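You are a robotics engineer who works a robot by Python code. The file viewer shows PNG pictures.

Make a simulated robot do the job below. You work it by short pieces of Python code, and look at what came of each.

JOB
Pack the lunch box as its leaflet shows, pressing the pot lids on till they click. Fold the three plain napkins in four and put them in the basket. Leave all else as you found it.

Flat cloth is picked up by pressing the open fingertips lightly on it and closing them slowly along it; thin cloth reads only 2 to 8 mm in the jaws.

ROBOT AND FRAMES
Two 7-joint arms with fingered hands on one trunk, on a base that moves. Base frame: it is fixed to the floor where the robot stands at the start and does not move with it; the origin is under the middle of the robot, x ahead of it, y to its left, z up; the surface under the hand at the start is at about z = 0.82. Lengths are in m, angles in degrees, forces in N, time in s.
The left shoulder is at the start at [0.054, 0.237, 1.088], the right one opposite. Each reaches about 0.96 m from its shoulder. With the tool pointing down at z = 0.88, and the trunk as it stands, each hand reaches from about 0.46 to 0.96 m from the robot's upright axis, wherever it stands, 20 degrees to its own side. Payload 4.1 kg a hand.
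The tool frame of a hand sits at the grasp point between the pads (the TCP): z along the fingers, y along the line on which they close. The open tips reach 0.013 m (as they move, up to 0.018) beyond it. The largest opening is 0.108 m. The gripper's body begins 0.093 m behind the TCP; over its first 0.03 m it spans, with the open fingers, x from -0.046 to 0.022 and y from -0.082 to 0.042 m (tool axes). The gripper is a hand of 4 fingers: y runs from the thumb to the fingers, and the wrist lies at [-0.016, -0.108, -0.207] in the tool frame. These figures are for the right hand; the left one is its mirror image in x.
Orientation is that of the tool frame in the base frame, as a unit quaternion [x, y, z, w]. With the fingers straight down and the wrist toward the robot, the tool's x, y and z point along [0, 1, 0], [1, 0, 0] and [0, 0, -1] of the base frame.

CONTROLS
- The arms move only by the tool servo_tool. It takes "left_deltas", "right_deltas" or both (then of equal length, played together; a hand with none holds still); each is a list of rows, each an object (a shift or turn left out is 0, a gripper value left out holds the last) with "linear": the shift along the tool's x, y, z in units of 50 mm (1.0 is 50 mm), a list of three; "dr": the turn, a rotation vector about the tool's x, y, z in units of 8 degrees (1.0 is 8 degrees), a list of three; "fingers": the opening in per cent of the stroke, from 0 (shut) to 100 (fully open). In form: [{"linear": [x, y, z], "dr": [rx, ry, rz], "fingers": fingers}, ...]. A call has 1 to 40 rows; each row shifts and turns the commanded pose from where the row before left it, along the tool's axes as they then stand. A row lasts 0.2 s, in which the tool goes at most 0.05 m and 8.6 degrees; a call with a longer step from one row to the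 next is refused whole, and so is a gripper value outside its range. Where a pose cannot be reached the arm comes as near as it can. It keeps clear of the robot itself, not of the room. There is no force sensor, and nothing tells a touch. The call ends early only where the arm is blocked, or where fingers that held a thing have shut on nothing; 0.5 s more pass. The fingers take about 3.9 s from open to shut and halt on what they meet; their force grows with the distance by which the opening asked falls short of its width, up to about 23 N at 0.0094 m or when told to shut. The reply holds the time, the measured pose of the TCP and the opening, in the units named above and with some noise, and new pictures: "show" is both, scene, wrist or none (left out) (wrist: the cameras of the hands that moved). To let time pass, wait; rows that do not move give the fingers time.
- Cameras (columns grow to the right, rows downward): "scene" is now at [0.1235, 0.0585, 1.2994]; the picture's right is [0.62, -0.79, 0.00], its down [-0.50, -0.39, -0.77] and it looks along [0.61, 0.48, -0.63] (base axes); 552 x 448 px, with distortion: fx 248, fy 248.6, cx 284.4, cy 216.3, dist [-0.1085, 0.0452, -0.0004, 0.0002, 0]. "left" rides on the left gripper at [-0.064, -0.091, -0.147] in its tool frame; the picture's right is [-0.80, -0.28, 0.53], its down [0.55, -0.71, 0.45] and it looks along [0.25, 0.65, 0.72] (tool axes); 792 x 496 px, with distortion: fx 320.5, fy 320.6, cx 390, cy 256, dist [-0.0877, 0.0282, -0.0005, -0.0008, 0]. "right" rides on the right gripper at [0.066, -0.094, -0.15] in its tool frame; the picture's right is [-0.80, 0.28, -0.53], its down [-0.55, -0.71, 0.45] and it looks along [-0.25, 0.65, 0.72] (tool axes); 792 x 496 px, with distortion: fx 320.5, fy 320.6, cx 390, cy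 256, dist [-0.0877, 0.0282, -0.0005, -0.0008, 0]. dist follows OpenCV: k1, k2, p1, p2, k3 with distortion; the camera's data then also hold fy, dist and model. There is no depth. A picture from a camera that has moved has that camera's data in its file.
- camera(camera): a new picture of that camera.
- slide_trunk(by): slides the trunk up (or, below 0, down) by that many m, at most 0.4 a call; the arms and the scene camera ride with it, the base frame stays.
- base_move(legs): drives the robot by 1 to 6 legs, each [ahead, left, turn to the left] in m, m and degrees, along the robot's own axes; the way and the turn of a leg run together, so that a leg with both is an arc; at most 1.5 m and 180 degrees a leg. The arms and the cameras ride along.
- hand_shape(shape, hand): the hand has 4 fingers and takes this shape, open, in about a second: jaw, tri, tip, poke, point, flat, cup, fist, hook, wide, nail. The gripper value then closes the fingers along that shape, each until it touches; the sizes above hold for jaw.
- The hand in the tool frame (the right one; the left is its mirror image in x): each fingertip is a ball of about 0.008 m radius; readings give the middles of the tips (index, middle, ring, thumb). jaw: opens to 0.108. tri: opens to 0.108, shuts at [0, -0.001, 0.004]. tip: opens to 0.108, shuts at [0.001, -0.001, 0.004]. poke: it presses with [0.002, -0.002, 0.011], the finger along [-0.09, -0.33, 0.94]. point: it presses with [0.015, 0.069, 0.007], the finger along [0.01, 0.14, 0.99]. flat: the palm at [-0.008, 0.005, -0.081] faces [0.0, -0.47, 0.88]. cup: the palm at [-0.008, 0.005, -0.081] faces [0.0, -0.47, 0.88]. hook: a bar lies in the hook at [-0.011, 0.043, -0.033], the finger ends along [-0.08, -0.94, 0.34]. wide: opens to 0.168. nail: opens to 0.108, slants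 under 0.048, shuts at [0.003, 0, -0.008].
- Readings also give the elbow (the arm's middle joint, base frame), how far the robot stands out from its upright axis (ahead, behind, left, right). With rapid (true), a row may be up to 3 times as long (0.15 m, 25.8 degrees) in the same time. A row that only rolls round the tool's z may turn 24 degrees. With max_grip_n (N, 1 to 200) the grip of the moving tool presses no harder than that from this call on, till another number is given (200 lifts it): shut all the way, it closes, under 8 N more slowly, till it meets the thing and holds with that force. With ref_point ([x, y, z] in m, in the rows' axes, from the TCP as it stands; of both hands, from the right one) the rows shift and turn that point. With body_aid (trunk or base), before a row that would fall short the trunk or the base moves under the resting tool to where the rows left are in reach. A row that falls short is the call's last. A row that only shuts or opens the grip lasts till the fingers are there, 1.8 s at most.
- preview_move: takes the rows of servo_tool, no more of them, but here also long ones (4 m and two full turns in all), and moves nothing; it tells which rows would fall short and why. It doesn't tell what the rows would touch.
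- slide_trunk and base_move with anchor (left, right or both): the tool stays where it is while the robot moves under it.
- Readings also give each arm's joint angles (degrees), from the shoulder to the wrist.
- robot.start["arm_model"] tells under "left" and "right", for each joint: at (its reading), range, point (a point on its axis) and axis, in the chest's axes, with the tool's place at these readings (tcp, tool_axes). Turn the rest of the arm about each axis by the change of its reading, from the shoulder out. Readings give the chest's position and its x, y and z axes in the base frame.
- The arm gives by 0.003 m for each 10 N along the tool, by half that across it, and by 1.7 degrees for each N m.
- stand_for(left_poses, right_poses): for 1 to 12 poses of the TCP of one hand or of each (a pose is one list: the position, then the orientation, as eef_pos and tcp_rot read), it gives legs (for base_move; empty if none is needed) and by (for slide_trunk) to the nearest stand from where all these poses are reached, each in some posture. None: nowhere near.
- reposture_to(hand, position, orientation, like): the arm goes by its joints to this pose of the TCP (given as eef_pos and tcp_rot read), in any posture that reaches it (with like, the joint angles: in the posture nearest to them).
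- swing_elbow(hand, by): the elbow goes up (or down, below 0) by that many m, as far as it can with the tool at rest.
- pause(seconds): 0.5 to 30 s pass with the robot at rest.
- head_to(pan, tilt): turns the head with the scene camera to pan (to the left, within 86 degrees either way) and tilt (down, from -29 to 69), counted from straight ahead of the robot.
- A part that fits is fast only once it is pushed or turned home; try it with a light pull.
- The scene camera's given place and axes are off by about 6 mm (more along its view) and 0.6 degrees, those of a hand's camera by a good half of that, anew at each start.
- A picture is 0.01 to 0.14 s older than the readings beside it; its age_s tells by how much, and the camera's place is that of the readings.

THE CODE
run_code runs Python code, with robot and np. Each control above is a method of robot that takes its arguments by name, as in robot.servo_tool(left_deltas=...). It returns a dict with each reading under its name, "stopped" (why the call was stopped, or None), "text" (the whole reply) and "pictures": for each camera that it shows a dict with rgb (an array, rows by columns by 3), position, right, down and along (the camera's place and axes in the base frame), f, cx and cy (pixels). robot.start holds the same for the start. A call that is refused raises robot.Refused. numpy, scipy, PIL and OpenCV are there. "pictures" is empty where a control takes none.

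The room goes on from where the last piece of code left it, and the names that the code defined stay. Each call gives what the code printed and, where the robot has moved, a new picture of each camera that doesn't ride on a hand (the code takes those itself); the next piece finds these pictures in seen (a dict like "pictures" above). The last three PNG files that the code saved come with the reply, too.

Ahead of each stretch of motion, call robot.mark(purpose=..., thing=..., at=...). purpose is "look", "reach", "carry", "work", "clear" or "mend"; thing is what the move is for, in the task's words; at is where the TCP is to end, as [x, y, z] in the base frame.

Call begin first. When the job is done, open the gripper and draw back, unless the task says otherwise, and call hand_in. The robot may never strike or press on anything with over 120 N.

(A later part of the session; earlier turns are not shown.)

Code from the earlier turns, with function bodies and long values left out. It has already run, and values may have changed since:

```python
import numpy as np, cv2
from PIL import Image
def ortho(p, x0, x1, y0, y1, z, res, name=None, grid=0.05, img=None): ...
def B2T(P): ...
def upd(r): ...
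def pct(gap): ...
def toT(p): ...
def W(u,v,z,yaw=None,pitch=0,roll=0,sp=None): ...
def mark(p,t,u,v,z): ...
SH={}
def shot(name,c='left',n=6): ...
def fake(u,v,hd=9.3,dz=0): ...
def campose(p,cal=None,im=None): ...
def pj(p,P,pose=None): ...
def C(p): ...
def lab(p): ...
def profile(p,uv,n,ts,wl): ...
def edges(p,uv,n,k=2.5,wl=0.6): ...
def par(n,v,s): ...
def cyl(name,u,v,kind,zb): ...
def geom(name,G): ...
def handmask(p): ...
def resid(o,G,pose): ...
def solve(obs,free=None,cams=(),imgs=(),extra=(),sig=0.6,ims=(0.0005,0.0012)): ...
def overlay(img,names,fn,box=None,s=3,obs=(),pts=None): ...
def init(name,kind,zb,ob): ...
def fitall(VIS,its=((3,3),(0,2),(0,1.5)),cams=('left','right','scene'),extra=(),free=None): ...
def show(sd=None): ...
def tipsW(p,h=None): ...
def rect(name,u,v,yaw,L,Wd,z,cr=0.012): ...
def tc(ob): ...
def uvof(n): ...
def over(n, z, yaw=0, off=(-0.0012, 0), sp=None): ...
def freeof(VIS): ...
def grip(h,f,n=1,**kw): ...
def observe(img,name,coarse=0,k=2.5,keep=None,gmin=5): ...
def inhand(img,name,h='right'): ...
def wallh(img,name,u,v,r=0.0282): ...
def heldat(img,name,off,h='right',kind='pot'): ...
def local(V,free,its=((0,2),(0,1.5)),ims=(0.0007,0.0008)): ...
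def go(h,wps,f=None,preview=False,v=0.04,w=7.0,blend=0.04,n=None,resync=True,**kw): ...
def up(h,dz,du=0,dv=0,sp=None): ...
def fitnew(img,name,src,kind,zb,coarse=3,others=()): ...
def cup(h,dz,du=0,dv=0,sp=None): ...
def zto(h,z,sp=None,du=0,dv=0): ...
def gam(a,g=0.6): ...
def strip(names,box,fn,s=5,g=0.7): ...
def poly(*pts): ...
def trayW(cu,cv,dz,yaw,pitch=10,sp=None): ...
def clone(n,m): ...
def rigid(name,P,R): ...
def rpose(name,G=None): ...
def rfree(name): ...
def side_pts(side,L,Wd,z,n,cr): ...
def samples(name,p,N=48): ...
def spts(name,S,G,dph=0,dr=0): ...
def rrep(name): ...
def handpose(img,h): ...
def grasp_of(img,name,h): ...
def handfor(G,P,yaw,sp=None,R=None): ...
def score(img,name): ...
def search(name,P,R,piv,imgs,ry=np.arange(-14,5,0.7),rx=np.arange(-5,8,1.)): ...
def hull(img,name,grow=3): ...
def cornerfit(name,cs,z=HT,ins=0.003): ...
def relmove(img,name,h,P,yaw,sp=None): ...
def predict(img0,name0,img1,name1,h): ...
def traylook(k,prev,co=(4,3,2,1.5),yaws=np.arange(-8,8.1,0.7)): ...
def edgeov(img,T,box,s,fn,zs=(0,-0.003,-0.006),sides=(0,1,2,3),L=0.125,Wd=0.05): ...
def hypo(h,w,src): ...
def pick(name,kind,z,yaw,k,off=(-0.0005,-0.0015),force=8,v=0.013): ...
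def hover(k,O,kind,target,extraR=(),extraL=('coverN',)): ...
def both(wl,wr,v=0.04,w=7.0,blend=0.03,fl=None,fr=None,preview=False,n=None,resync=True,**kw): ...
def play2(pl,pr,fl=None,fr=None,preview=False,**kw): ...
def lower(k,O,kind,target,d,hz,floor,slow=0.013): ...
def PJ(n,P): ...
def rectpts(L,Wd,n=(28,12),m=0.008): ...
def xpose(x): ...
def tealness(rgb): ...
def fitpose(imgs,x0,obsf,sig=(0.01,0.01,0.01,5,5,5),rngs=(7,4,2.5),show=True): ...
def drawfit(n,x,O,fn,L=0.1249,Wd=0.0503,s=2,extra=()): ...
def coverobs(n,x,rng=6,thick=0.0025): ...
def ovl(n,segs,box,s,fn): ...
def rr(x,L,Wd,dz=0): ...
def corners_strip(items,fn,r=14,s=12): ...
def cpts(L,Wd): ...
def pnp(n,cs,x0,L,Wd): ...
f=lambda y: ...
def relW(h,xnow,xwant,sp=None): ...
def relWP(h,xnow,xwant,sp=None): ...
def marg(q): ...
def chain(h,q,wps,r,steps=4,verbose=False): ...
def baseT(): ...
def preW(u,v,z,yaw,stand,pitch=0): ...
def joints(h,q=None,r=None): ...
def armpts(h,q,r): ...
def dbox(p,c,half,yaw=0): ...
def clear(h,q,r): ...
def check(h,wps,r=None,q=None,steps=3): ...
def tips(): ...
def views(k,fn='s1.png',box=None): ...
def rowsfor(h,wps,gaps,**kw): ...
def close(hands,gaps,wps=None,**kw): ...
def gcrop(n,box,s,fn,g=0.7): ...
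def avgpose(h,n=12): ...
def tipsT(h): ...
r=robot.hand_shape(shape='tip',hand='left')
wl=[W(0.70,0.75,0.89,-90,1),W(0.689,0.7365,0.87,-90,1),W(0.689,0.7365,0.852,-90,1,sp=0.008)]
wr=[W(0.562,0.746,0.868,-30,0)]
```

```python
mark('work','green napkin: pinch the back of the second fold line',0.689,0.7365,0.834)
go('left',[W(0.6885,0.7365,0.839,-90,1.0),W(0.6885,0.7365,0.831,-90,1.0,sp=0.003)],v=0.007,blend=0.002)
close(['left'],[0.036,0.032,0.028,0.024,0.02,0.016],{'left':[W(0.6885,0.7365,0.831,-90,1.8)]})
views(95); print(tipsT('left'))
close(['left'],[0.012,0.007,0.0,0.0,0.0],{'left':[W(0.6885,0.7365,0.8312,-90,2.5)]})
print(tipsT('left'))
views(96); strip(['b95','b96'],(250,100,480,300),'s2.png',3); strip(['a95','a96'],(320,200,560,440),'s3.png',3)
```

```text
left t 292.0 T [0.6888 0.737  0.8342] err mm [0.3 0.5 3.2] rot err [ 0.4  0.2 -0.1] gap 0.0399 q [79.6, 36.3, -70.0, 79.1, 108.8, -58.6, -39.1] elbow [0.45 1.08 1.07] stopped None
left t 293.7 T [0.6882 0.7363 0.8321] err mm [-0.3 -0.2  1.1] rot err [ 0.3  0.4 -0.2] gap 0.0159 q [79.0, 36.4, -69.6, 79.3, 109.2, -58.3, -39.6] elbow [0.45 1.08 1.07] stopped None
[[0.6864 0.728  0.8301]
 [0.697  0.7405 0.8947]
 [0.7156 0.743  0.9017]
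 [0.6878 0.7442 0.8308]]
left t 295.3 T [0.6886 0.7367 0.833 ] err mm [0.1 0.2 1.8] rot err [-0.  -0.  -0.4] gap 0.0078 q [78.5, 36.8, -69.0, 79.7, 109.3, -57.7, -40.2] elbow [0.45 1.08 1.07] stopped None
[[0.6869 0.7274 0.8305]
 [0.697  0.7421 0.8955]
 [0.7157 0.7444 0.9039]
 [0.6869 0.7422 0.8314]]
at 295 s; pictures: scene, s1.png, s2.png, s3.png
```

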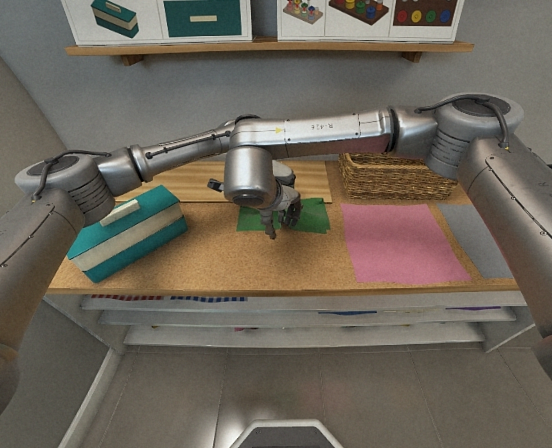

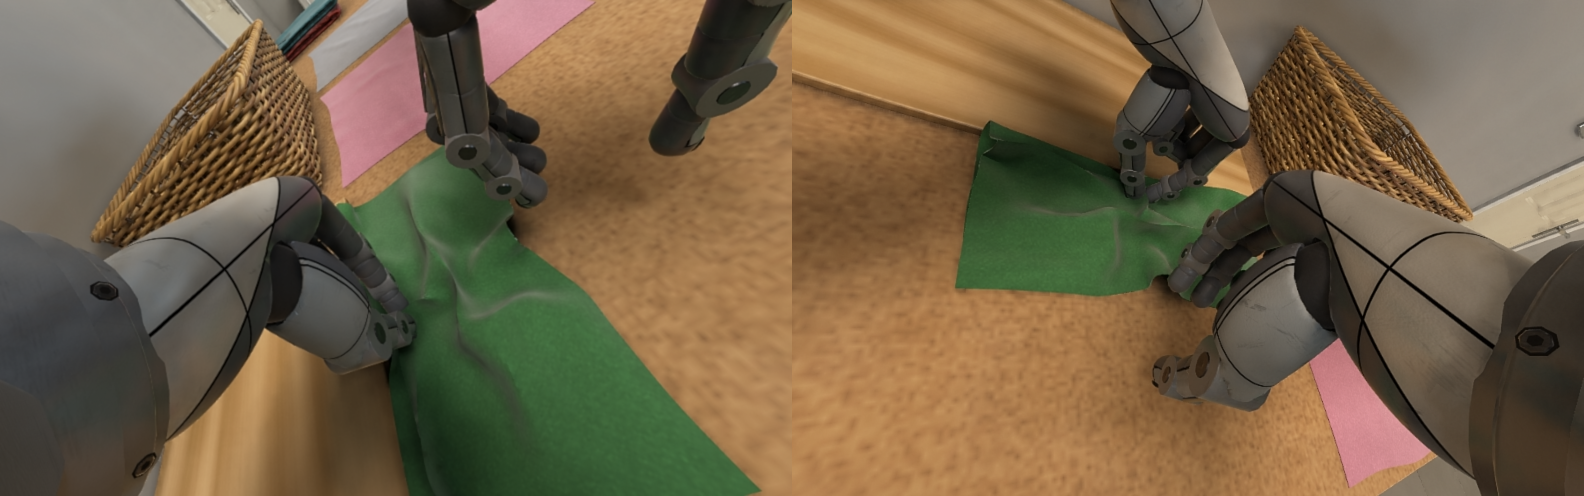

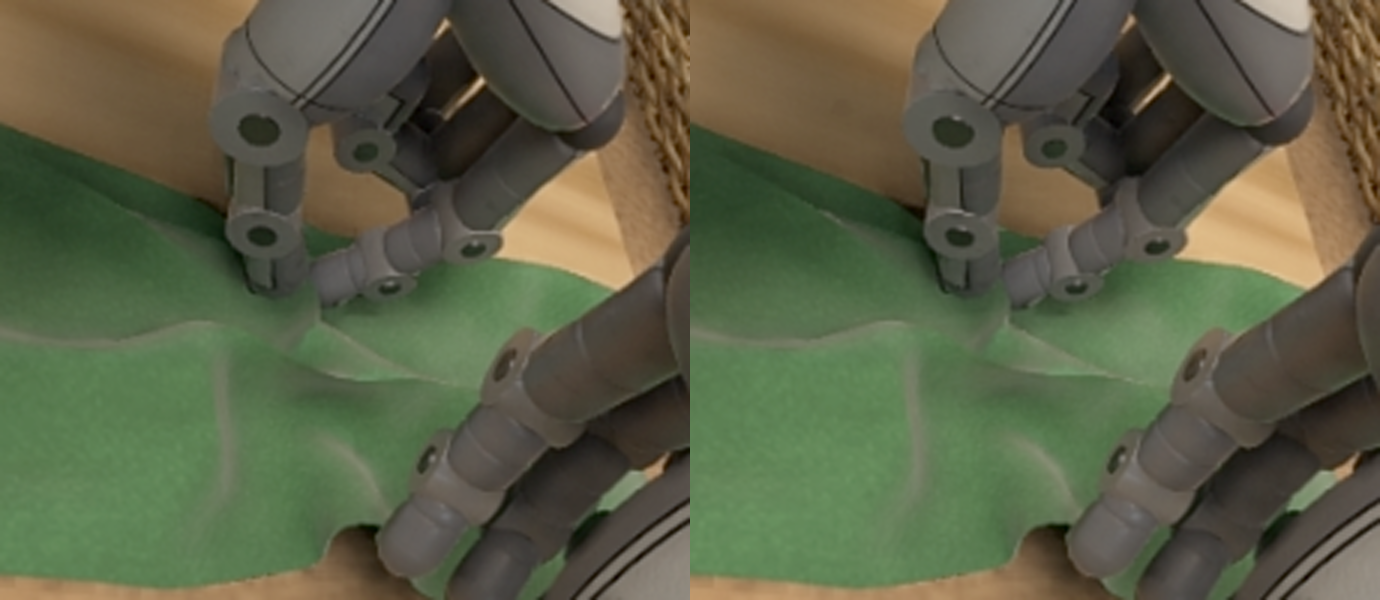

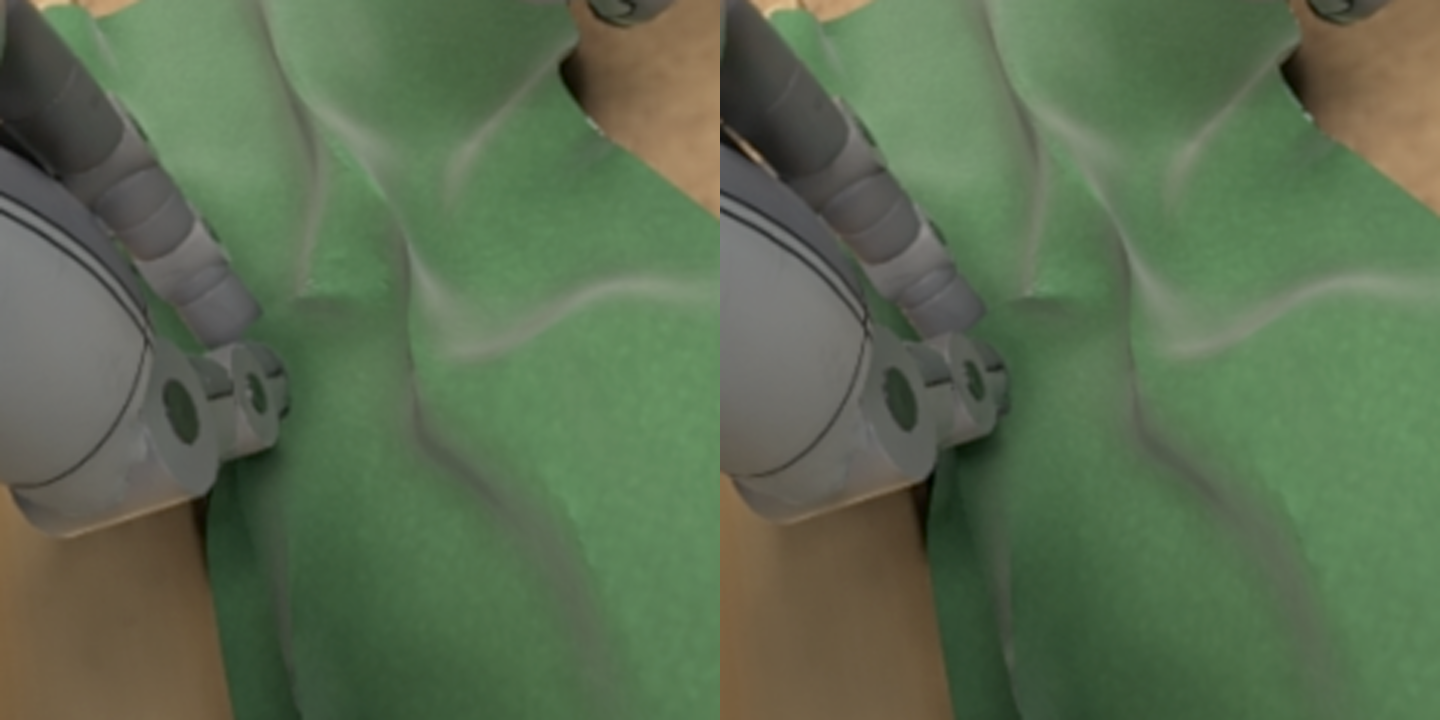

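```python
go('left',[W(0.692,0.7365,0.853,-90,1.0)],v=0.008,resync=False)
print(tipsT('left'))
views(97); strip(['b96','b97'],(250,100,480,300),'s2.png',3); strip(['a96','a97'],(320,200,560,440),'s3.png',3)
```

```text
left t 296.6 T [0.692  0.7362 0.8531] err mm [-0.  -0.3  0.1] rot err [-0.3  0.2 -0.4] gap 0.0058 q [80.9, 36.7, -69.5, 78.8, 110.3, -59.5, -39.4] elbow [0.45 1.08 1.08] stopped None
[[0.691  0.7274 0.8496]
 [0.7006 0.7402 0.9157]
 [0.7194 0.7422 0.9241]
 [0.6915 0.7416 0.8514]]
at 297 s; pictures: scene, s1.png, s2.png, s3.png
```

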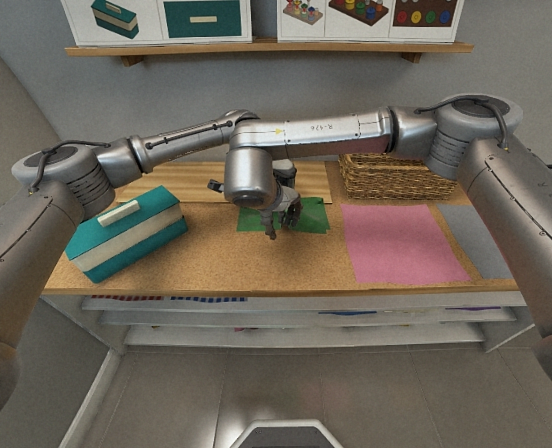

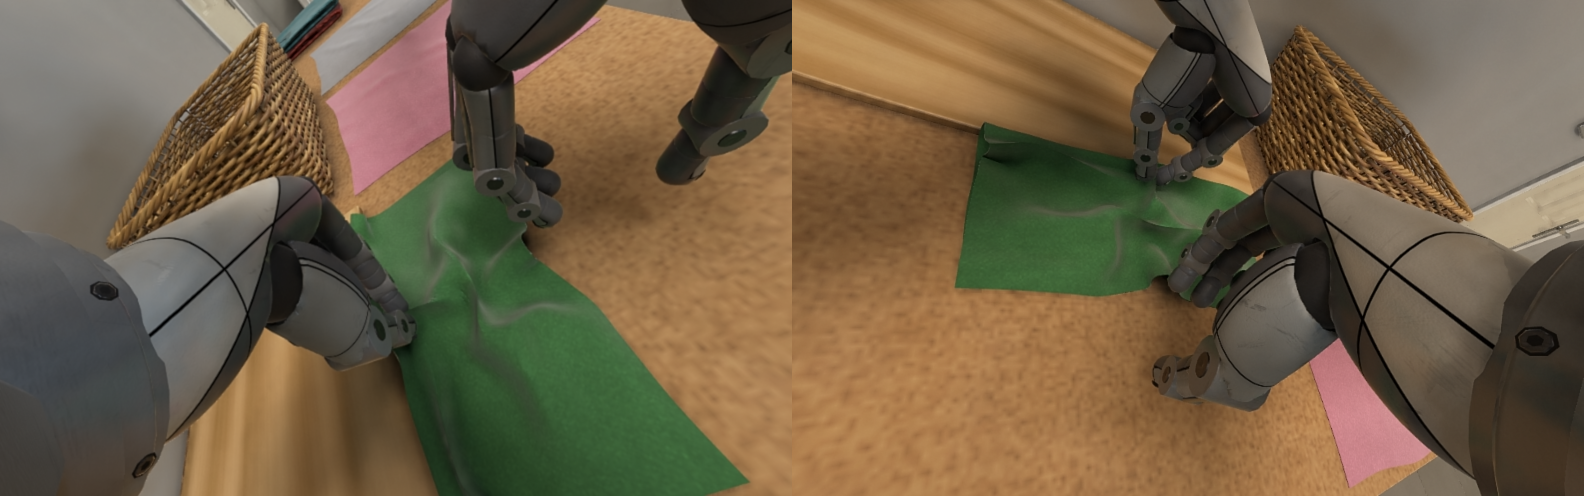

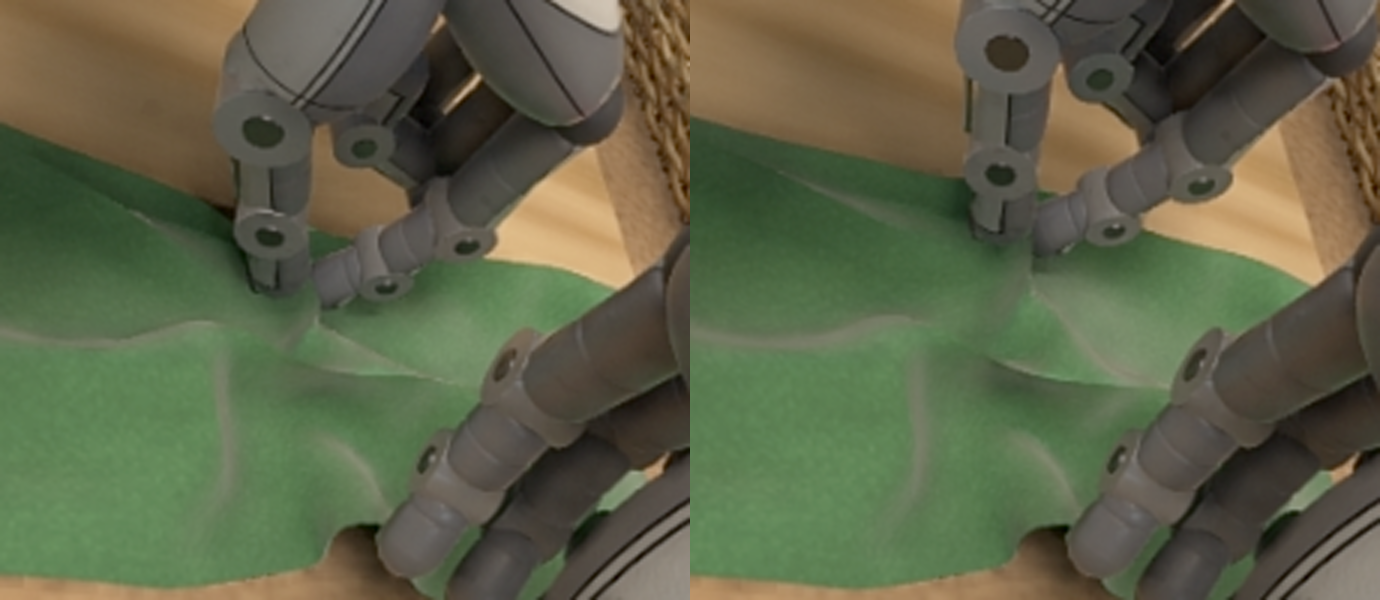

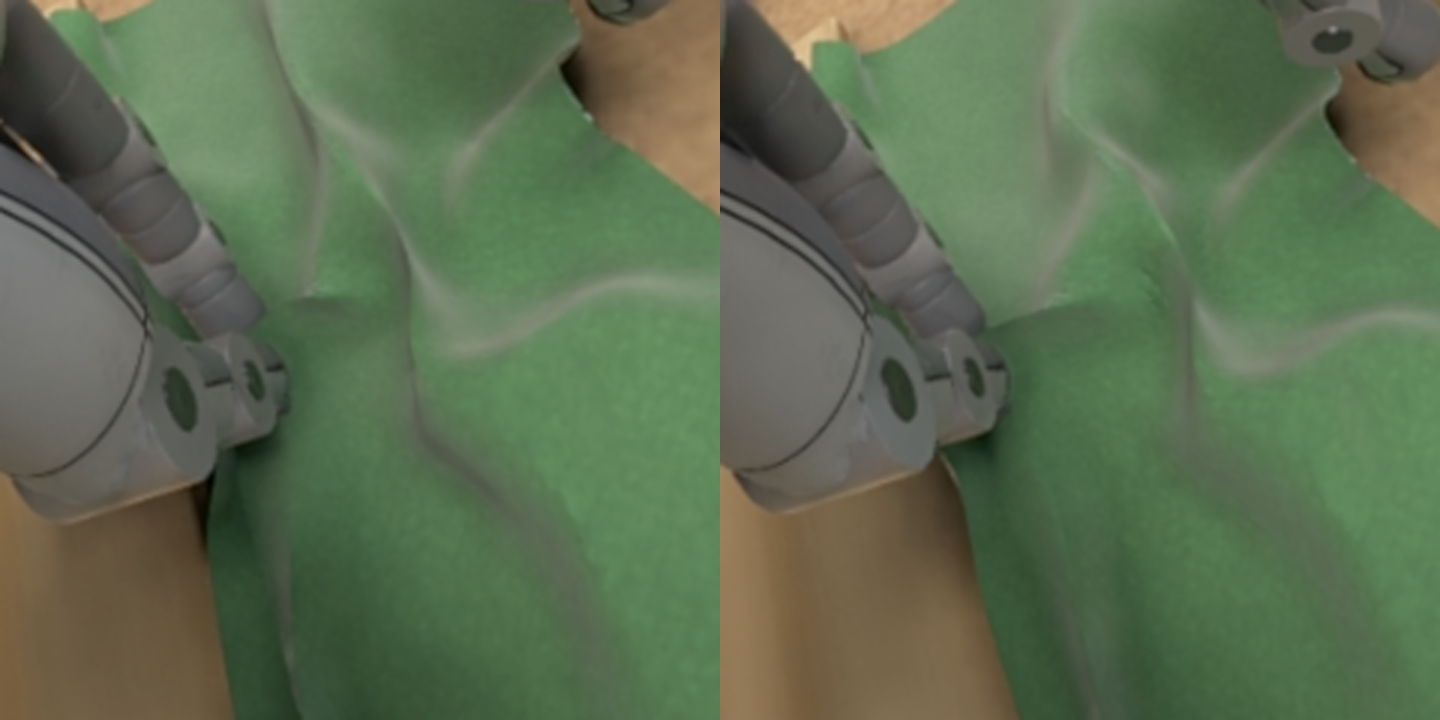

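```python
mark('mend','green napkin: draw the wrinkle out',0.742,0.7365,0.85)
go('left',[W(0.742,0.7365,0.851,-90,0)],v=0.01,resync=False)
views(98); gcrop('b98',(150,60,480,380),4,'s2.png'); gcrop('a98',(280,130,720,496),3,'s3.png')
```

```text
left t 298.3 T [0.7421 0.7362 0.8509] err mm [ 0.1 -0.3 -0.1] rot err [-0.   0.2  0.1] gap 0.0057 q [82.6, 28.6, -66.7, 60.0, 111.2, -66.3, -48.6] elbow [0.46 1.02 1.08] stopped None
at 298 s; pictures: scene, s1.png, s2.png, s3.png
```

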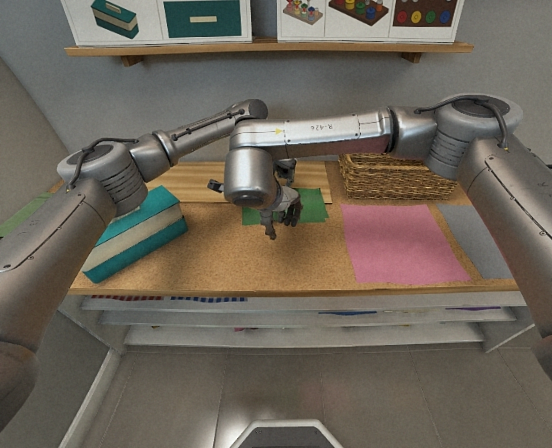

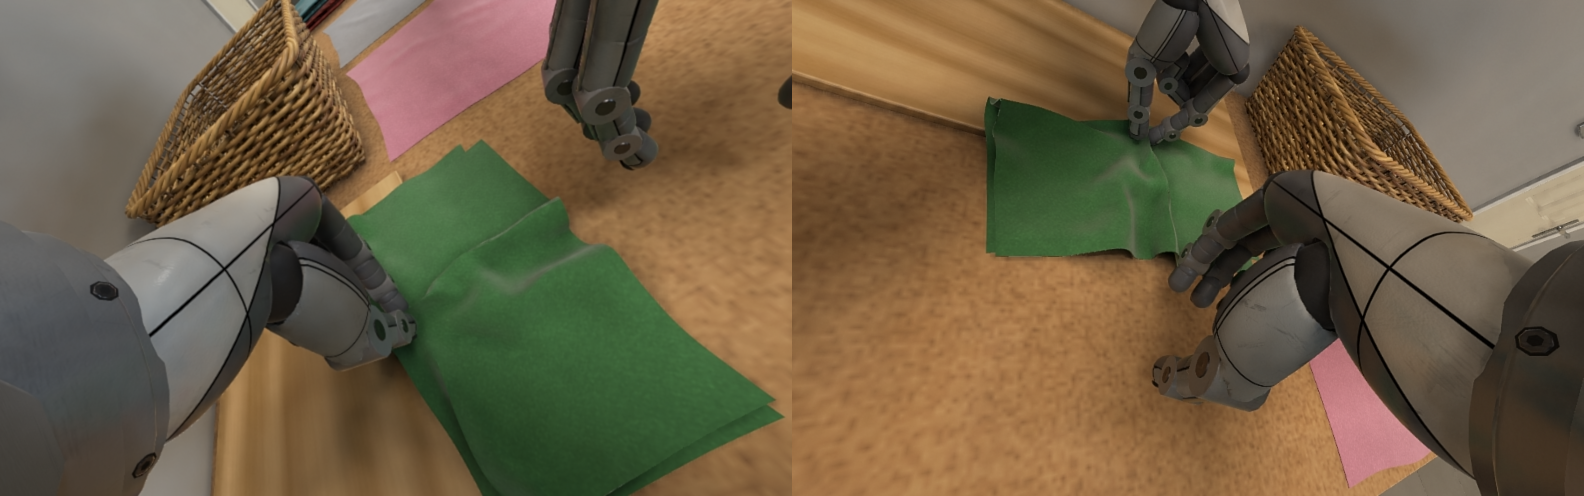

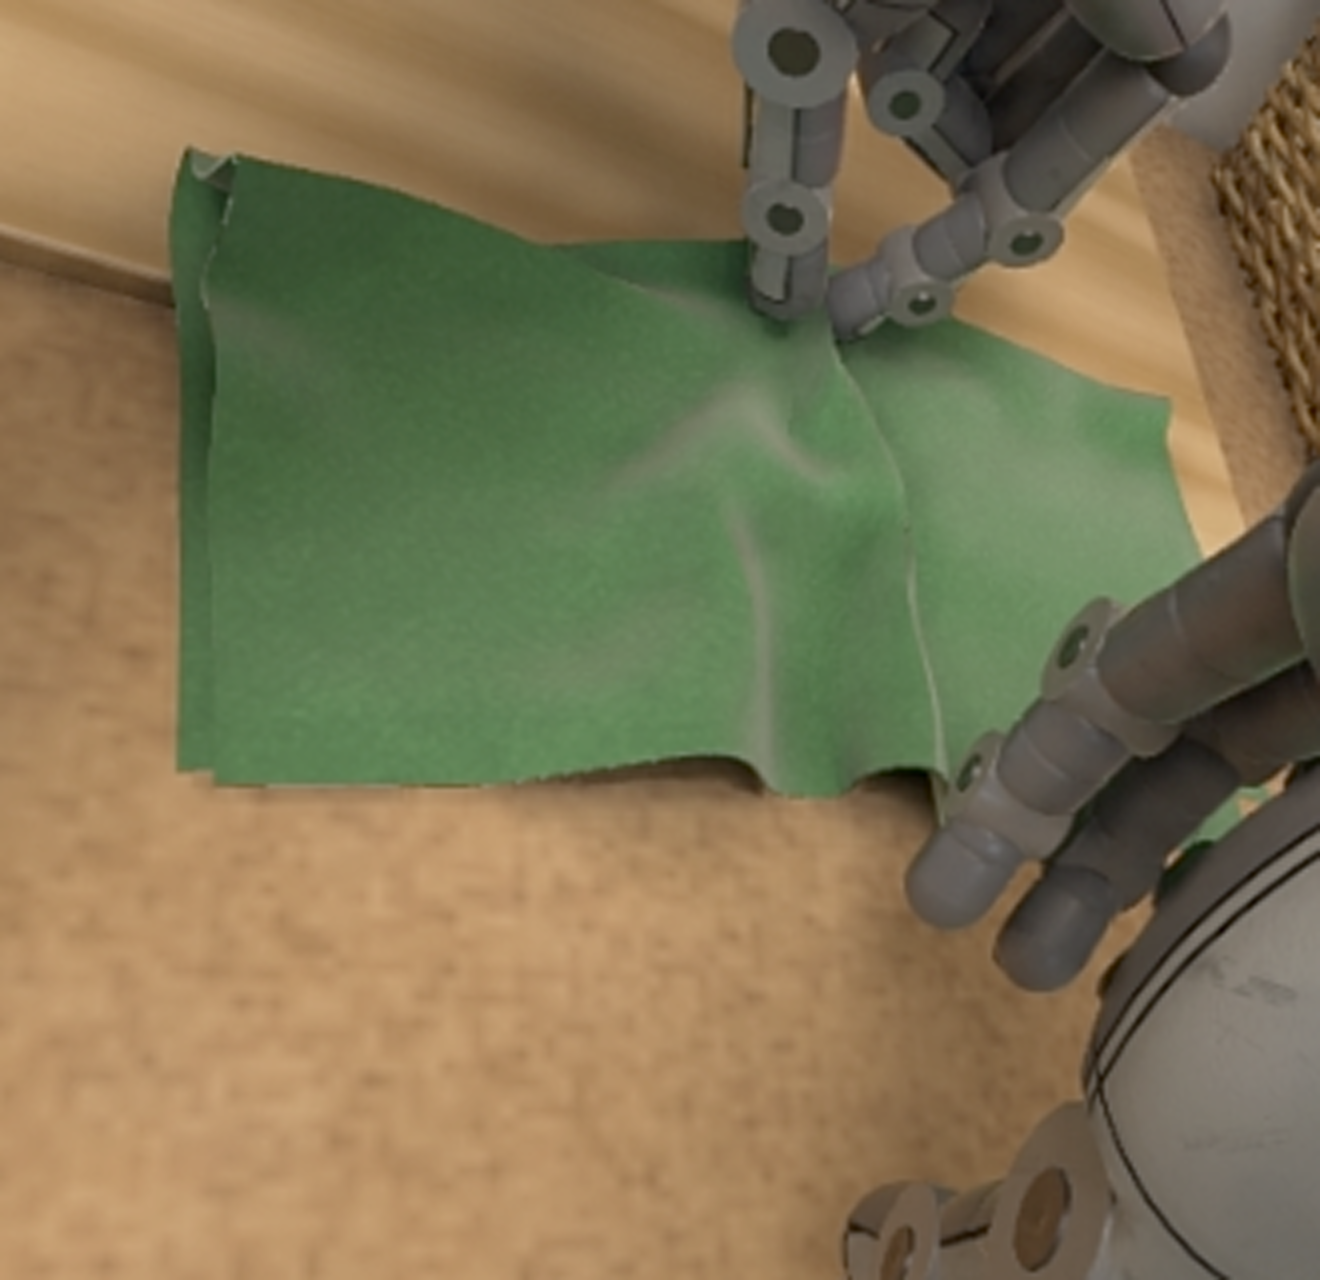

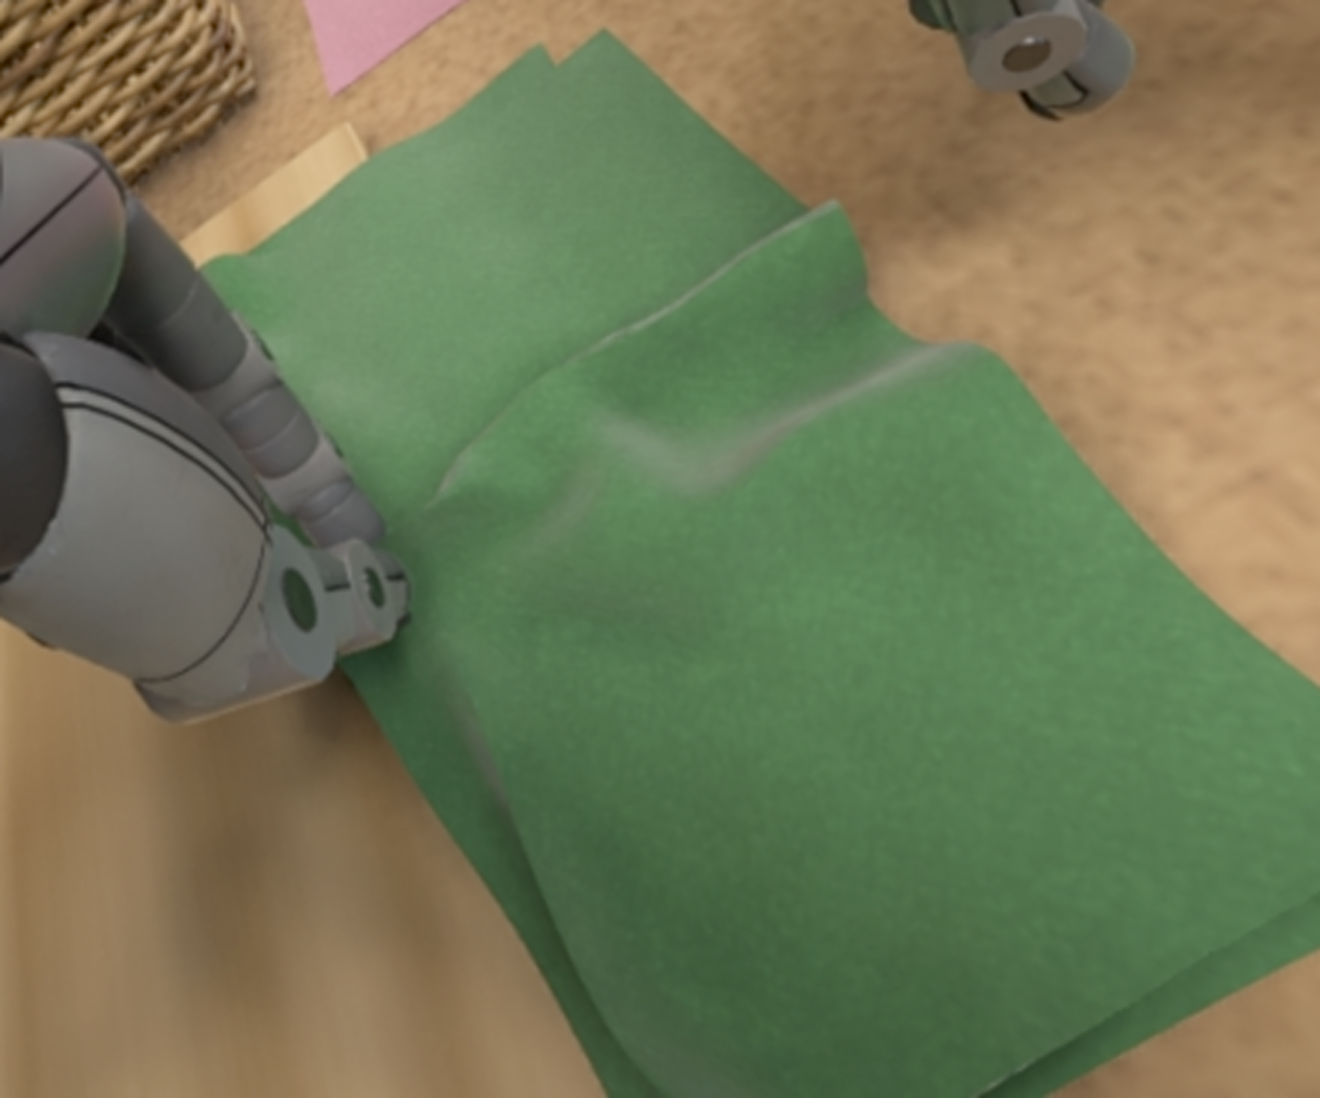

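```python
ortho(C('a98'),0.54,0.80,0.56,0.92,0.8195,0.0003,'s1.png'); ortho(C('b98'),0.54,0.80,0.56,0.92,0.8195,0.0003,'s2.png'); ortho(C('a93'),0.54,0.80,0.56,0.92,0.8195,0.0003,'s3.png')
```

```text
at 298 s; pictures: s1.png, s2.png, s3.png
```

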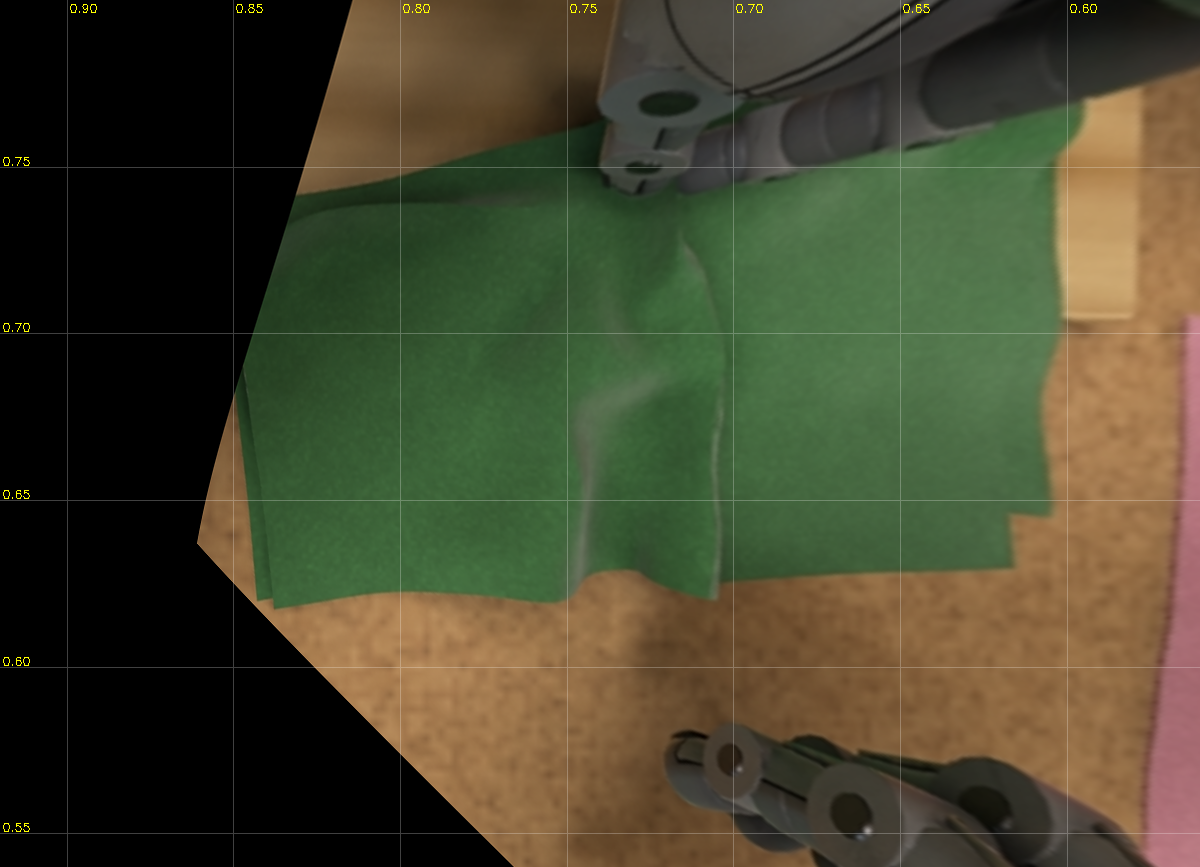

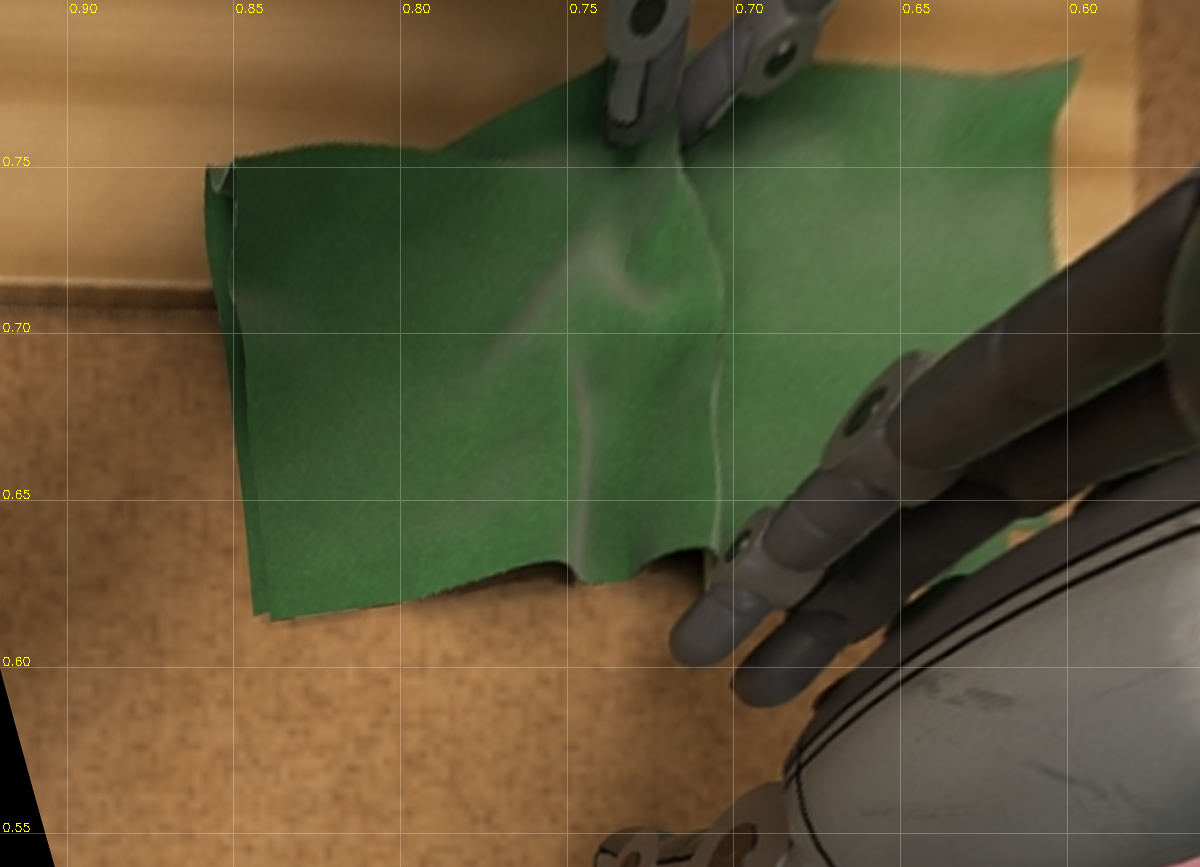

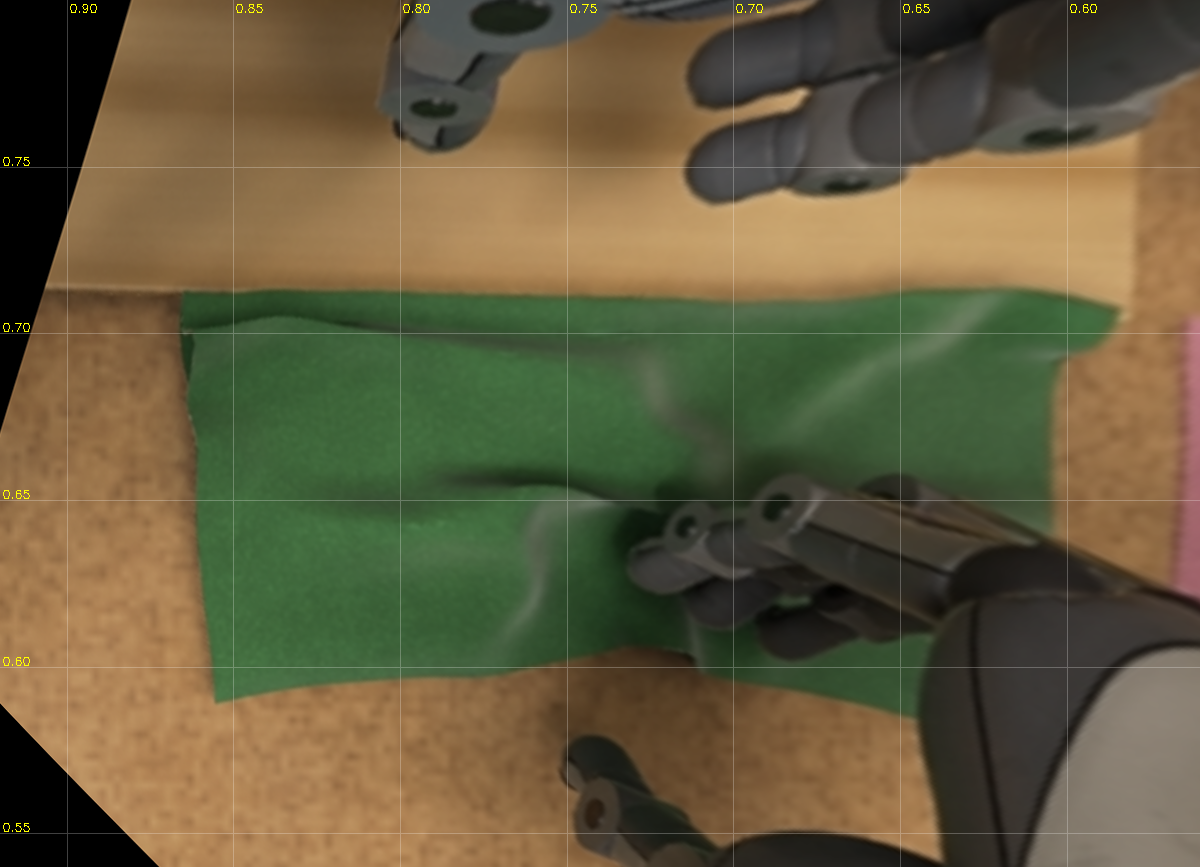

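```python
def pv(wl,wr,**kw):
    import io,contextlib
    with contextlib.redirect_stdout(io.StringIO()):
        r=both(wl,wr,preview=True,**kw)
    print([l for l in r['text'].split('\n') if 'fingertips' not in l])
for lro,lyaw in ((0,-90),(-10,-90),(-10,-100),(-15,-105)):
    wl=[W(0.742,0.7365,0.848,lyaw,0,lro)]
    check('left',wl)
    for ryaw in (-55,-45,-30):
        print(lro,lyaw,ryaw,end=' ')
        pv(wl,[W(0.63,0.725,0.868,ryaw,1),W(0.663,0.72,0.86,ryaw,1),W(0.663,0.72,0.833,ryaw,1)])
```

```text
left [0.742 0.736 0.848] marg 49 err 0.0 elbow [0.46 1.02 1.08] {}
0 -90 -55 ['every row is in reach']
0 -90 -45 ['every row is in reach']
0 -90 -30 ['every row is in reach']
left [0.742 0.736 0.848] marg 33 err 0.0 elbow [0.47 0.95 1.08] {'shelf': np.float64(0.072)}
-10 -90 -55 ['every row is in reach']
-10 -90 -45 ['every row is in reach']
-10 -90 -30 ['every row is in reach']
left [0.742 0.736 0.848] marg 19 err 0.82 elbow [0.46 0.9  1.08] {'shelf': np.float64(0.064)}
-10 -100 -55 ['right hand would fall short: row 5 (row 5: the arm would meet the other arm; short by 0.011 m and 0.0 degrees; another posture of the arm reaches the last pose; with body_aid the robot looks for a place from which the rows are in reach)']
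-10 -100 -45 ['every row is in reach']
-10 -100 -30 ['every row is in reach']
left [0.742 0.736 0.848] marg 19 err 2.59 elbow [0.46 0.89 1.08] {'shelf': np.float64(0.064)}
-15 -105 -55 ['left hand would fall short: row 4, 5 (row 4: the arm is stretched; short by 0.001 m and 4.0 degrees; no clear posture reaches the last pose from here; it does with the base 0.1 m ahead and 0.0 to the left; it does with the tool turned by [-3.0, -30.0, 0.0] degrees about the base axes; with body_aid the robot looks for a place from which the rows are in reach)', 'right hand would fall short: row 4, 5 (row 4: the arm would meet the other arm; short by 0.012 m and 3.0 degrees; another posture of the arm reaches the last pose; with body_aid the robot looks for a place from which the rows are in reach)']
-15 -105 -45 ['left hand would fall short: row 3, 4, 5 (row 3: the arm would meet the other arm; short by 0.001 m and 3.0 degrees; no clear posture reaches the last pose from here; it does with the base 0.1 m ahead and 0.0 to the left; it does with the tool turned by [-3.0, -30.0, 0.0] degrees about the base axes; with body_aid the robot looks for a place from which the rows are in reach)', 'right hand would fall short: row 4 (row 4: the arm would meet the other arm; short by 0.021 m and 0.0 degrees; another posture of the arm reaches the last pose; with body_aid the robot looks for a place from which the rows are in reach)']
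-15 -105 -30 ['left hand would fall short: row 3, 4, 5 (row 3: the arm would meet the other arm; short by 0.001 m and 3.0 degrees; no clear posture reaches the last pose from here; it does with the base 0.1 m ahead and 0.0 to the left; it does with the tool turned by [-3.0, -30.0, 0.0] degrees about the base axes; with body_aid the robot looks for a place from which the rows are in reach)']
at 298 s; pictures: scene
```

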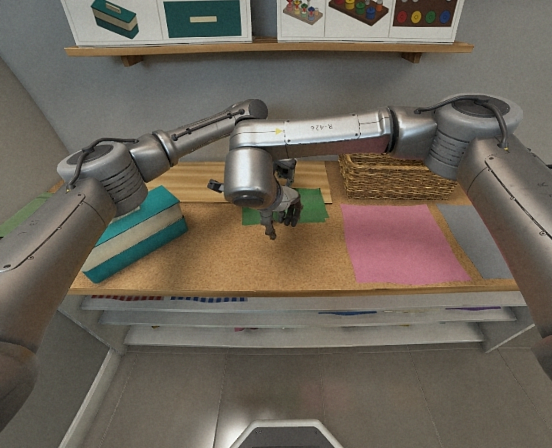

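```python
def handS(h,w,g=0.0,shape='jaw'):
    S=[((0.069,-0.102,-0.159),0.023),((0.045,-0.092,-0.162),0.012),((0.025,-0.083,-0.163),0.012),((-0.016,-0.075,-0.163),0.04),((-0.016,-0.108,-0.207),0.055),
       ((-0.012,-0.05,-0.13),0.035),((-0.012,-0.02,-0.11),0.033),((-0.002,0.008,-0.092),0.024),((-0.026,0.008,-0.092),0.024),((-0.002,-0.042,-0.078),0.025),
       ((-0.002,-0.028-g*0.3,-0.045),0.013),((-0.001,-0.018-g*0.45,-0.017),0.011),((0,-0.009-g/2,0.004),0.009)]
    for i,x in enumerate((0.011,-0.012,-0.036)):
        S.append(((x,0.03,-0.075),0.013))
        if shape=='jaw' or i==0:
            S+=[((x,0.036+g*0.33,-0.03),0.012),((x*0.9,0.021+g*0.45,-0.006),0.01),((x*0.8,0.008+g/2,0.004),0.009)]
        else: S+=[((x,0.02,-0.035),0.012)]
    Pn=np.array([s[0] for s in S]); Pn[:,0]*=(1 if h=='right' else -1)
    return np.array([B2T(p) for p in w[0]+w[1].apply(Pn)]), np.array([s[1] for s in S])
def hclear(wl,wr,gl=0,gr=0,sl='tip',sr='jaw'):
    A,ra=handS('left',wl,gl,sl); B,rb=handS('right',wr,gr,sr)
    D=np.linalg.norm(A[:,None]-B[None],axis=2)-ra[:,None]-rb[None]; i,j=np.unravel_index(D.argmin(),D.shape)
    return round(float(D.min()),3),int(i),int(j)
for lro in (0,-6):
  for ry in (-45,-35,-30,-20):
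    print(lro,ry,hclear(W(0.742,0.7365,0.847,-90,0,lro),W(0.654,0.727,0.833,ry,1),0,0.034),hclear(W(0.742,0.7365,0.847,-90,0,lro),W(0.663,0.722,0.833,ry,1),0,0))
im=cv2.resize(SH['s84']['rgb'][90:250,190:440],None,fx=6,fy=6,interpolation=cv2.INTER_CUBIC).copy()
for h,w,g in (('left',W(0.6319,0.7359,0.8548,-90),0.052),('right',W(0.5997,0.5498,0.9099,15),0.043)):
    X,rad=handS(h,w,g); uv=PJ('s84',X); d=(X-C('s84')['position'])@np.array(C('s84')['along'])
    for q,r_,dd in zip(uv,rad,d): cv2.circle(im,(int((q[0]-190+.5)*6),int((q[1]-90+.5)*6)),int(r_/dd*248*6),(255,0,255),1)
Image.fromarray(im).save('s1.png')
```

```text
0 -45 (0.002, 0, 0) (-0.007, 0, 0)
0 -35 (0.012, 14, 14) (0.012, 0, 0)
0 -30 (0.012, 15, 14) (0.013, 15, 14)
0 -20 (0.011, 15, 14) (0.012, 15, 14)
-6 -45 (0.018, 14, 14) (0.011, 0, 0)
-6 -35 (0.014, 15, 14) (0.014, 15, 14)
-6 -30 (0.012, 15, 14) (0.013, 15, 14)
-6 -20 (0.011, 15, 14) (0.012, 15, 14)
at 298 s; pictures: s1.png
```

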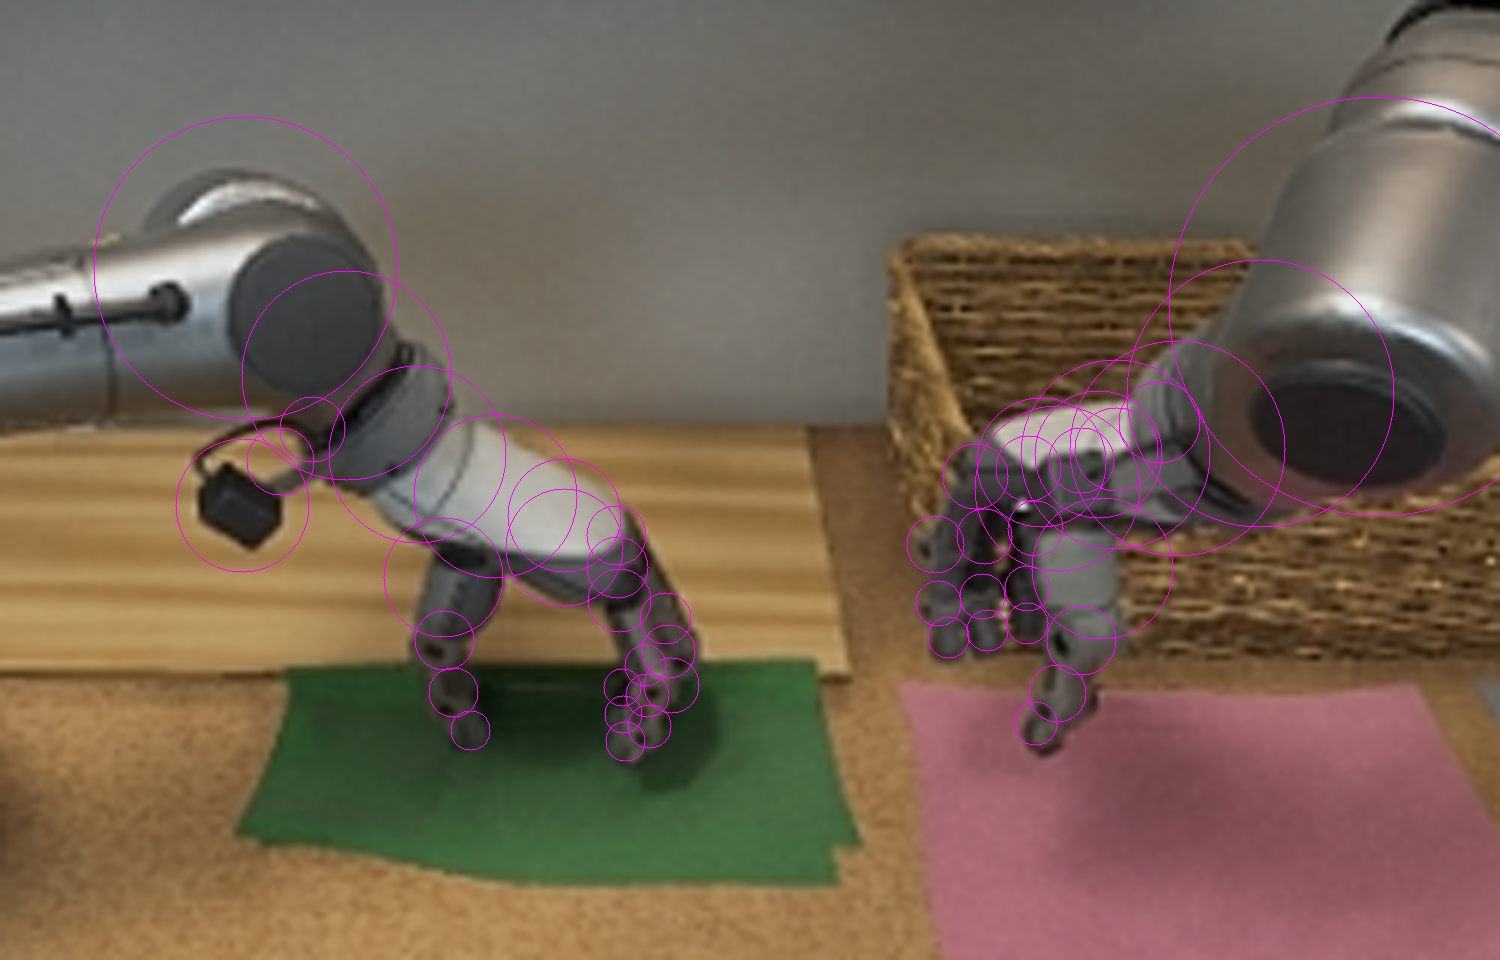

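```python
mark('reach','green napkin',0.653,0.728,0.8335)
both([W(0.742,0.7365,0.847,-90,0,0)],[W(0.635,0.731,0.868,-33,1.5),W(0.653,0.728,0.858,-33,1.5),W(0.653,0.728,0.839,-33,1.5,sp=0.008),W(0.653,0.728,0.831,-33,1.5,sp=0.003)],fr=pct(0.034),v=0.025,blend=0.006,resync=False)
print(tipsT('right')); views(99)
mark('work','green napkin: pinch the open end of the second fold line',0.662,0.722,0.8335)
close(['right'],[0.030,0.026,0.022,0.018,0.014,0.010,0.005,0.0],{'right':[W(0.661,0.7228,0.831,-33,2.5)]})
close(['right'],[0.0,0.0])
print(tipsT('right')); views(100,'s2.png'); strip(['a99','a100'],(380,130,680,400),'s3.png',2.5)
```

```text
left t 300.9 T [0.7421 0.7366 0.8475] err mm [0.1 0.1 0.5] rot err [-0.   0.1 -0.4] gap 0.0057 q [83.0, 28.4, -67.7, 59.3, 112.4, -66.1, -49.9] elbow [0.46 1.02 1.08] stopped None
right t 300.9 T [0.6531 0.7277 0.8341] err mm [ 0.1 -0.3  3.1] rot err [ 0.1  0.1 -0.3] gap 0.0332 q [90.7, 28.0, -81.8, 82.7, -122.2, 93.0, -72.8] elbow [0.46 0.46 1.12] stopped None
[[0.6789 0.7206 0.8292]
 [0.6682 0.7072 0.8299]
 [0.6599 0.6897 0.8348]
 [0.6319 0.7396 0.8299]]
right t 303.0 T [0.6602 0.7232 0.8329] err mm [-0.8  0.4  1.9] rot err [ 0.1 -0.1 -0.2] gap 0.0079 q [90.7, 28.2, -82.4, 82.3, -123.1, 92.5, -73.1] elbow [0.46 0.46 1.12] stopped None
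right t 304.0 T [0.6607 0.7223 0.8333] err mm [-0.3 -0.5  2.3] rot err [ 0.2 -0.  -0.2] gap 0.0031 q [90.7, 28.3, -82.4, 82.2, -123.1, 92.4, -73.1] elbow [0.46 0.46 1.12] stopped None
[[0.6731 0.7246 0.8301]
 [0.6606 0.7107 0.8305]
 [0.649  0.6964 0.8337]
 [0.6598 0.7254 0.8321]]
at 304 s; pictures: scene, s1.png, s2.png, s3.png
```

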